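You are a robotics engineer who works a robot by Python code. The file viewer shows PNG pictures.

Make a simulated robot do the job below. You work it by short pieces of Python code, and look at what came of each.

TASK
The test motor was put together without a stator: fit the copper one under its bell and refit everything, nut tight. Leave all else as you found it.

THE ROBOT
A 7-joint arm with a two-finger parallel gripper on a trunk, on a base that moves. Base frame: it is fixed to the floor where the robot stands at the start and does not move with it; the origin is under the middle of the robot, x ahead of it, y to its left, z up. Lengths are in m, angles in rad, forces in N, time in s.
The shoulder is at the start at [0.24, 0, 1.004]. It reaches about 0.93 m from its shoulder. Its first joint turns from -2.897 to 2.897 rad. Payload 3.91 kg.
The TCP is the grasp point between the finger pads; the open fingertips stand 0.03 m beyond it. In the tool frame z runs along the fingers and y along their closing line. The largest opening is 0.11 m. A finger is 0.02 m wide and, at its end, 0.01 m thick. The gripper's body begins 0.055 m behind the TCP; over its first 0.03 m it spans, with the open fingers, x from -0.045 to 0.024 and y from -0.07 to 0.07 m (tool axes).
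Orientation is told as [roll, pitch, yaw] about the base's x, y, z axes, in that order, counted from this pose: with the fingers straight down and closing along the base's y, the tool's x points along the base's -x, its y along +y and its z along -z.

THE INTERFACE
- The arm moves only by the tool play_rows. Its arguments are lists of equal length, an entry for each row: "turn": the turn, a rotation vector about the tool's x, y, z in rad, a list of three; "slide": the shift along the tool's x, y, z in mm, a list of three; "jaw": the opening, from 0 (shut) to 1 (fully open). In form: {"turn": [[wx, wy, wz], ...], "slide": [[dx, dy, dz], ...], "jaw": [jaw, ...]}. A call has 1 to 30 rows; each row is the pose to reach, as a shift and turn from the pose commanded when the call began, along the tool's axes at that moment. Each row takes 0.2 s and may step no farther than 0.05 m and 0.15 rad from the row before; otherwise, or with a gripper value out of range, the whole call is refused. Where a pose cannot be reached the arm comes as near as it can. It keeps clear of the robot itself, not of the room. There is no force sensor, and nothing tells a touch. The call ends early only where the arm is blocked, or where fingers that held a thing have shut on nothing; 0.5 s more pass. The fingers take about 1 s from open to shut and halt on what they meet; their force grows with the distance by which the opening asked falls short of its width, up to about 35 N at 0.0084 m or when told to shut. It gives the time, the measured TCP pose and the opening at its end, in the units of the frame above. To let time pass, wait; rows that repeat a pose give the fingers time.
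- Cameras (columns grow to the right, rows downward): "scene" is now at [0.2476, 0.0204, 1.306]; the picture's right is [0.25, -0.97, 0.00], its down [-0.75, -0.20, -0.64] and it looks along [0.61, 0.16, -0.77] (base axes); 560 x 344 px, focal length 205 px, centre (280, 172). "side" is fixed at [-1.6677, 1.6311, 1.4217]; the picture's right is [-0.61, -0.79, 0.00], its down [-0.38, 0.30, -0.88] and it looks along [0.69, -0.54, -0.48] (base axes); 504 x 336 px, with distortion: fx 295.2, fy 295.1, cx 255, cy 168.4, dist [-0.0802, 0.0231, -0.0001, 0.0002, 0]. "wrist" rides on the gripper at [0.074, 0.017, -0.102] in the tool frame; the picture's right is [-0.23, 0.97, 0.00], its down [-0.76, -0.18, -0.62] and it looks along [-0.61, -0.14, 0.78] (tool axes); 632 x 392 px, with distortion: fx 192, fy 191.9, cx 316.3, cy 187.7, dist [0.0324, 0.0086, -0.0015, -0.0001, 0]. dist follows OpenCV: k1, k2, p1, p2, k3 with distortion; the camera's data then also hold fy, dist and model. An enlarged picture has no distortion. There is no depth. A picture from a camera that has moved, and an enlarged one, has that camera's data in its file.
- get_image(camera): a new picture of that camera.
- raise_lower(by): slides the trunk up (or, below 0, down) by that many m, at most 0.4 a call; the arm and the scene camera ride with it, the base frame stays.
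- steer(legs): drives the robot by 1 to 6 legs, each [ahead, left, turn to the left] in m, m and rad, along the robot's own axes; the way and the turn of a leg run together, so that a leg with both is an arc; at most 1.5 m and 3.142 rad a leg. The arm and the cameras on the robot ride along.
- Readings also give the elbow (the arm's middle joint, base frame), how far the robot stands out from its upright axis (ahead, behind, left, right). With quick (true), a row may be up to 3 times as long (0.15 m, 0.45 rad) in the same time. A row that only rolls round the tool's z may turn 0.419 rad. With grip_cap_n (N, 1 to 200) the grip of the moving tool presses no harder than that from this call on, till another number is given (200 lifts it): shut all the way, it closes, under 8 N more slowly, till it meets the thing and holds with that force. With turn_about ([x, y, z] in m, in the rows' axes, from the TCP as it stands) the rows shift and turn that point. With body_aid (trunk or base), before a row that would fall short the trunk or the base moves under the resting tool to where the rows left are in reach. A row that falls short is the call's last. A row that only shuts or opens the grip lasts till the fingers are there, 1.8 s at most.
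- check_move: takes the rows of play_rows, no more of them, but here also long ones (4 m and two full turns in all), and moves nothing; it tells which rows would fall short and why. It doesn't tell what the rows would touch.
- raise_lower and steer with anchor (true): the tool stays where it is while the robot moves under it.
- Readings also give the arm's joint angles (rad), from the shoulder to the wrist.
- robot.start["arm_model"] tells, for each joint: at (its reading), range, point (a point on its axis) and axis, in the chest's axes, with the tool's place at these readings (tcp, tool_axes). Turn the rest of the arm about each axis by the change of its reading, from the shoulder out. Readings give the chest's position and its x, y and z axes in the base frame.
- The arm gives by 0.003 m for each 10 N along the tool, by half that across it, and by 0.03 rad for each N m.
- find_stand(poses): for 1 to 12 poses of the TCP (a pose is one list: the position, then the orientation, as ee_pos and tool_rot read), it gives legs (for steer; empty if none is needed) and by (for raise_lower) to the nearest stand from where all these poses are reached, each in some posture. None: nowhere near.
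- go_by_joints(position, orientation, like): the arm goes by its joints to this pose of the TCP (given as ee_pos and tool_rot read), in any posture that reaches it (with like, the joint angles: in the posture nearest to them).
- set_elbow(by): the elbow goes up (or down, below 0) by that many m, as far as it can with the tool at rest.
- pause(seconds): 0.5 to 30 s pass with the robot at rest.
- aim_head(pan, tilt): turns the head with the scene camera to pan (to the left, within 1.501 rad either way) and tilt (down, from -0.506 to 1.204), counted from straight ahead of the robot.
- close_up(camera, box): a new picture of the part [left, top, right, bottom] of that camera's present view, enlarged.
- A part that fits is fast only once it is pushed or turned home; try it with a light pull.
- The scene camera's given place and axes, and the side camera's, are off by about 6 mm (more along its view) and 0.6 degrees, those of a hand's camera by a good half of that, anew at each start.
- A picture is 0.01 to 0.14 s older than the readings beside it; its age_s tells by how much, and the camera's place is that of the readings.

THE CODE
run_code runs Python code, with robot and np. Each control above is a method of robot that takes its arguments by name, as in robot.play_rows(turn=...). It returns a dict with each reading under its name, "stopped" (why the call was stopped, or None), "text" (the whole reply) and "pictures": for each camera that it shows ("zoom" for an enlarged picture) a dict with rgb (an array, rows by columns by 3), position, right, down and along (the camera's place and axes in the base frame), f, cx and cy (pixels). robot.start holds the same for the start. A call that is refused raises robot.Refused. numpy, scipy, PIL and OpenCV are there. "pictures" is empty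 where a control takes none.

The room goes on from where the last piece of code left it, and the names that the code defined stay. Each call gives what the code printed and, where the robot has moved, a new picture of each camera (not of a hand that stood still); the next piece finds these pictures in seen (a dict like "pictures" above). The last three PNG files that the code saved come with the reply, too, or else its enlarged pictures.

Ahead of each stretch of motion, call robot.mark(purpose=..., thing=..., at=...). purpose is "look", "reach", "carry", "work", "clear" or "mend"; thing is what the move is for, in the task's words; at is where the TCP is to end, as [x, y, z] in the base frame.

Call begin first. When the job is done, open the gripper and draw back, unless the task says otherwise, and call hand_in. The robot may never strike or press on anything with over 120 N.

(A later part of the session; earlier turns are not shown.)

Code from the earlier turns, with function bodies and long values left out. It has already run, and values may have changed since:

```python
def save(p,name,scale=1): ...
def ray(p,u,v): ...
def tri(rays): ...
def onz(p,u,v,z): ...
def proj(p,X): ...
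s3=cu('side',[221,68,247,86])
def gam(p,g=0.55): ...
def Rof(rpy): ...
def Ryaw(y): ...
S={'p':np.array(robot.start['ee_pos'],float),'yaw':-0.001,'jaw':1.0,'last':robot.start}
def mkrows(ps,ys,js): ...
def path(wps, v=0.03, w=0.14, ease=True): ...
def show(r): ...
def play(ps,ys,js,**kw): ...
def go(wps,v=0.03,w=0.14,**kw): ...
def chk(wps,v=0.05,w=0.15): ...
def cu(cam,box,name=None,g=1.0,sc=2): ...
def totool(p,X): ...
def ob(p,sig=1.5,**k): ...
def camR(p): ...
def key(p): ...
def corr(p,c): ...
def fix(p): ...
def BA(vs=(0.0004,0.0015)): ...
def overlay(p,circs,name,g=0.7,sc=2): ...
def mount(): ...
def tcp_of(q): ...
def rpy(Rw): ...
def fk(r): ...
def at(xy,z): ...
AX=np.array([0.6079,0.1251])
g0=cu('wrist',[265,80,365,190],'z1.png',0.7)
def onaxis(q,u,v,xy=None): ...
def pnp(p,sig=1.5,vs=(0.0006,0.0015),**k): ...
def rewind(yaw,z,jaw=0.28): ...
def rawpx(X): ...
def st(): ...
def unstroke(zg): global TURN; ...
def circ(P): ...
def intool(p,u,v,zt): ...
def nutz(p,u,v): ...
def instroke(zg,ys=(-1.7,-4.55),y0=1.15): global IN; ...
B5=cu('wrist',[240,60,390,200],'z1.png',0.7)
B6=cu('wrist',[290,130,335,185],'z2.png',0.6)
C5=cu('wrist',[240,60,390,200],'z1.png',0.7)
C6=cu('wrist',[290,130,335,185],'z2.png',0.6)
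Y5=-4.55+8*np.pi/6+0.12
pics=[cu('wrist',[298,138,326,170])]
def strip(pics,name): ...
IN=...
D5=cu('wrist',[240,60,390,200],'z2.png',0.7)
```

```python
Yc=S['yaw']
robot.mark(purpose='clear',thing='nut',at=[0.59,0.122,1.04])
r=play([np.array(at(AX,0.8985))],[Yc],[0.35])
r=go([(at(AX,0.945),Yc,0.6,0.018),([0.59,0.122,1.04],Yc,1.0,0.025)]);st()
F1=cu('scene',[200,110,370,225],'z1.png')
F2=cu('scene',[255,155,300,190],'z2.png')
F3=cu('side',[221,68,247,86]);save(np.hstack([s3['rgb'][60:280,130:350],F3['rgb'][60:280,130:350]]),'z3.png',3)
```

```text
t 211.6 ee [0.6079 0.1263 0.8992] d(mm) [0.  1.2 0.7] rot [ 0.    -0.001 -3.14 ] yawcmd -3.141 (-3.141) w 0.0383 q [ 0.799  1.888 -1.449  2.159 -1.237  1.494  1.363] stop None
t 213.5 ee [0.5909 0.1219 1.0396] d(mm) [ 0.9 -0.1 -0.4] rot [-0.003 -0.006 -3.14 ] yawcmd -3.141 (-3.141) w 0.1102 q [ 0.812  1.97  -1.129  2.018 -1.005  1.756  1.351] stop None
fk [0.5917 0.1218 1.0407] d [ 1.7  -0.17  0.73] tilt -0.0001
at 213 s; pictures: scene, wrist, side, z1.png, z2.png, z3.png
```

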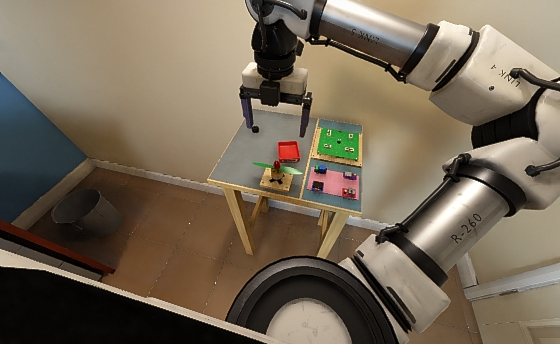

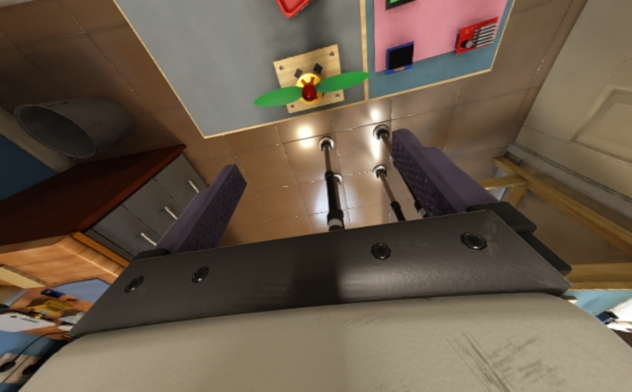

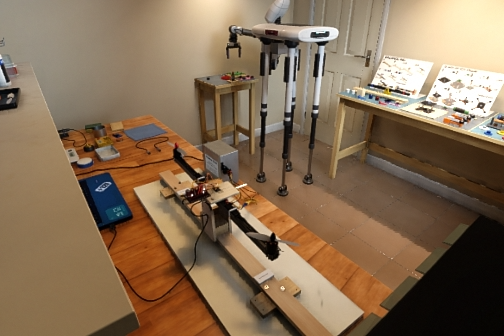

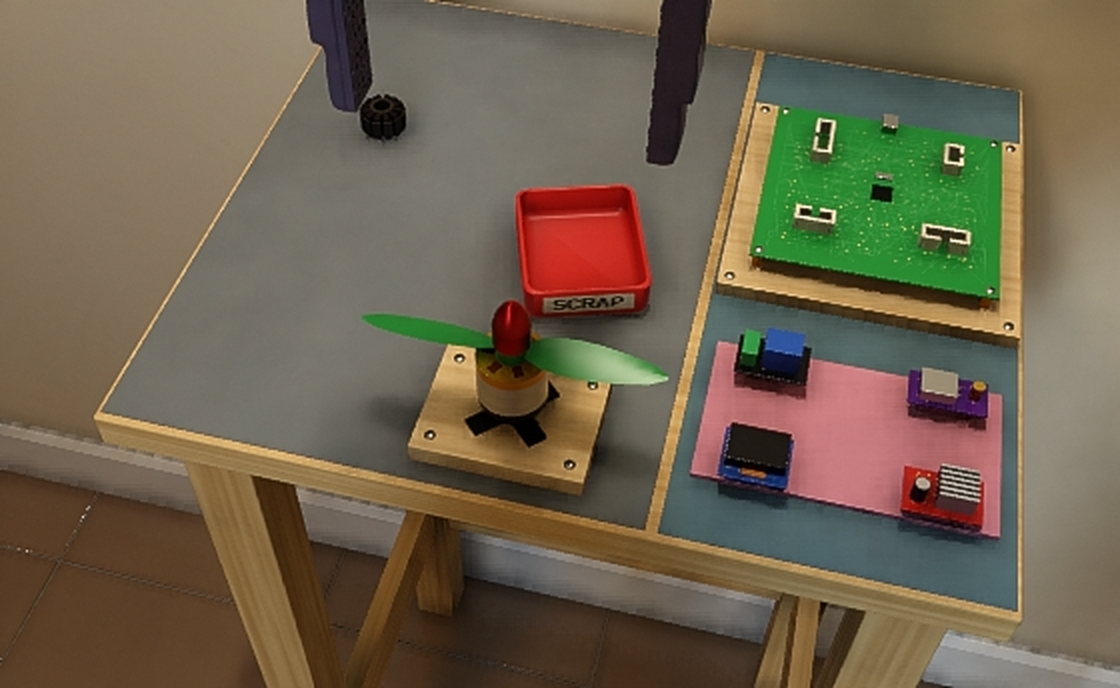

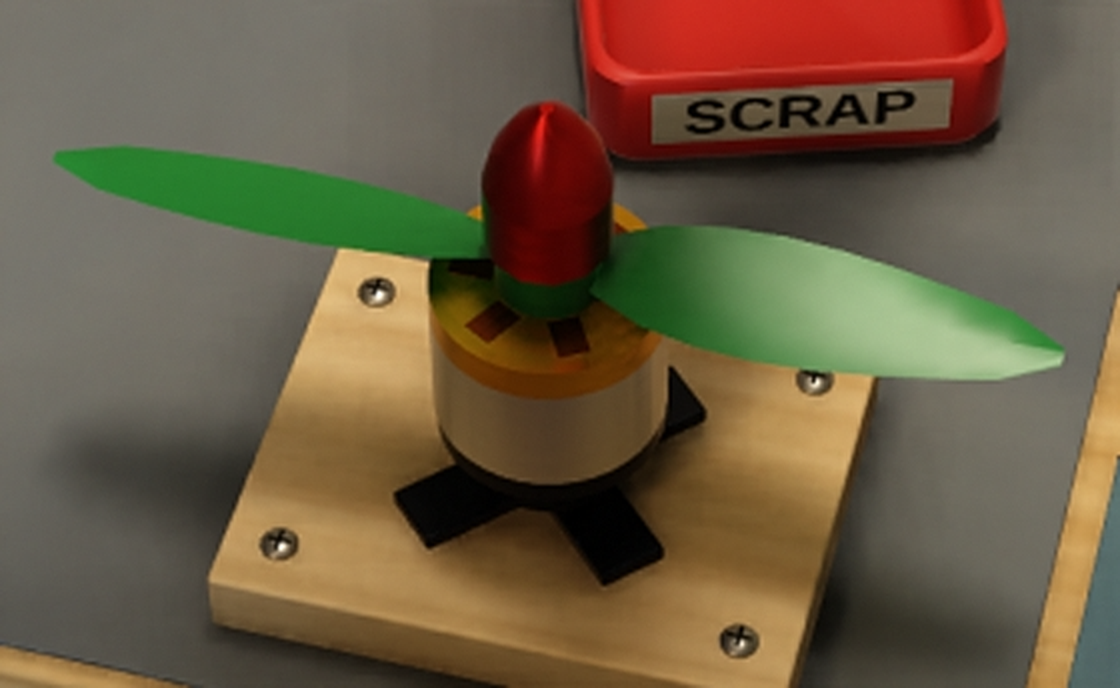

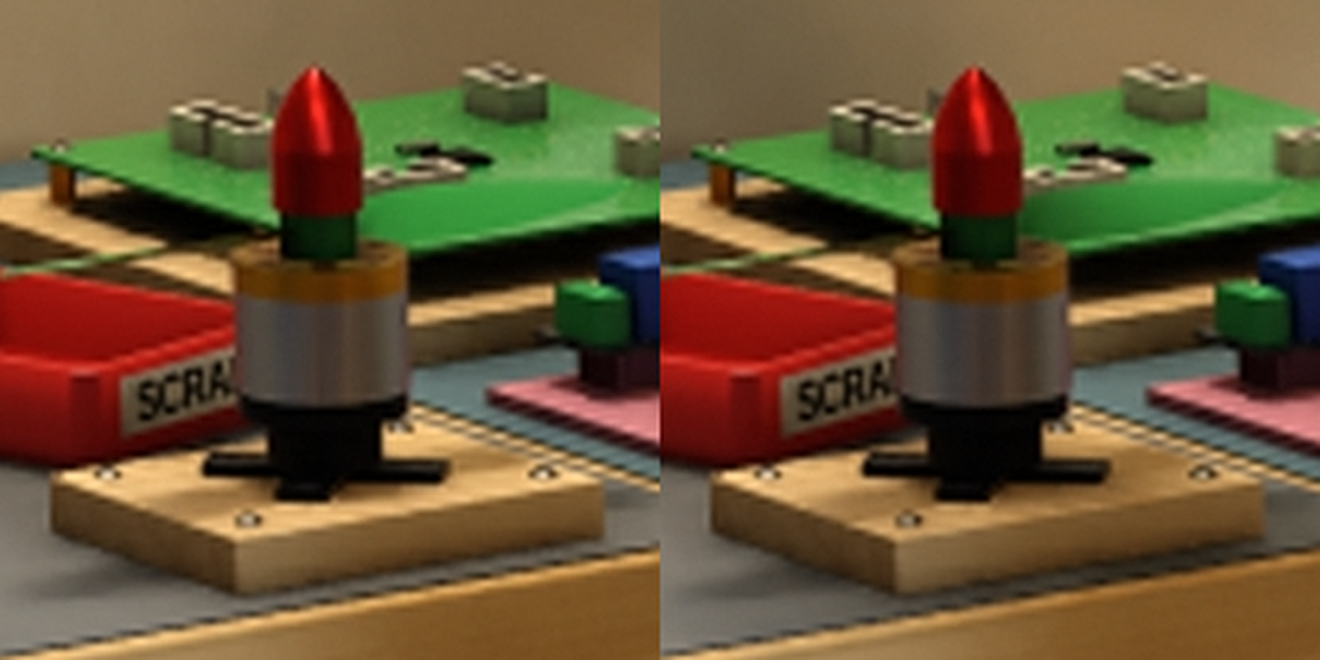

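Request:
hand_in()

```text
Handed in.
```

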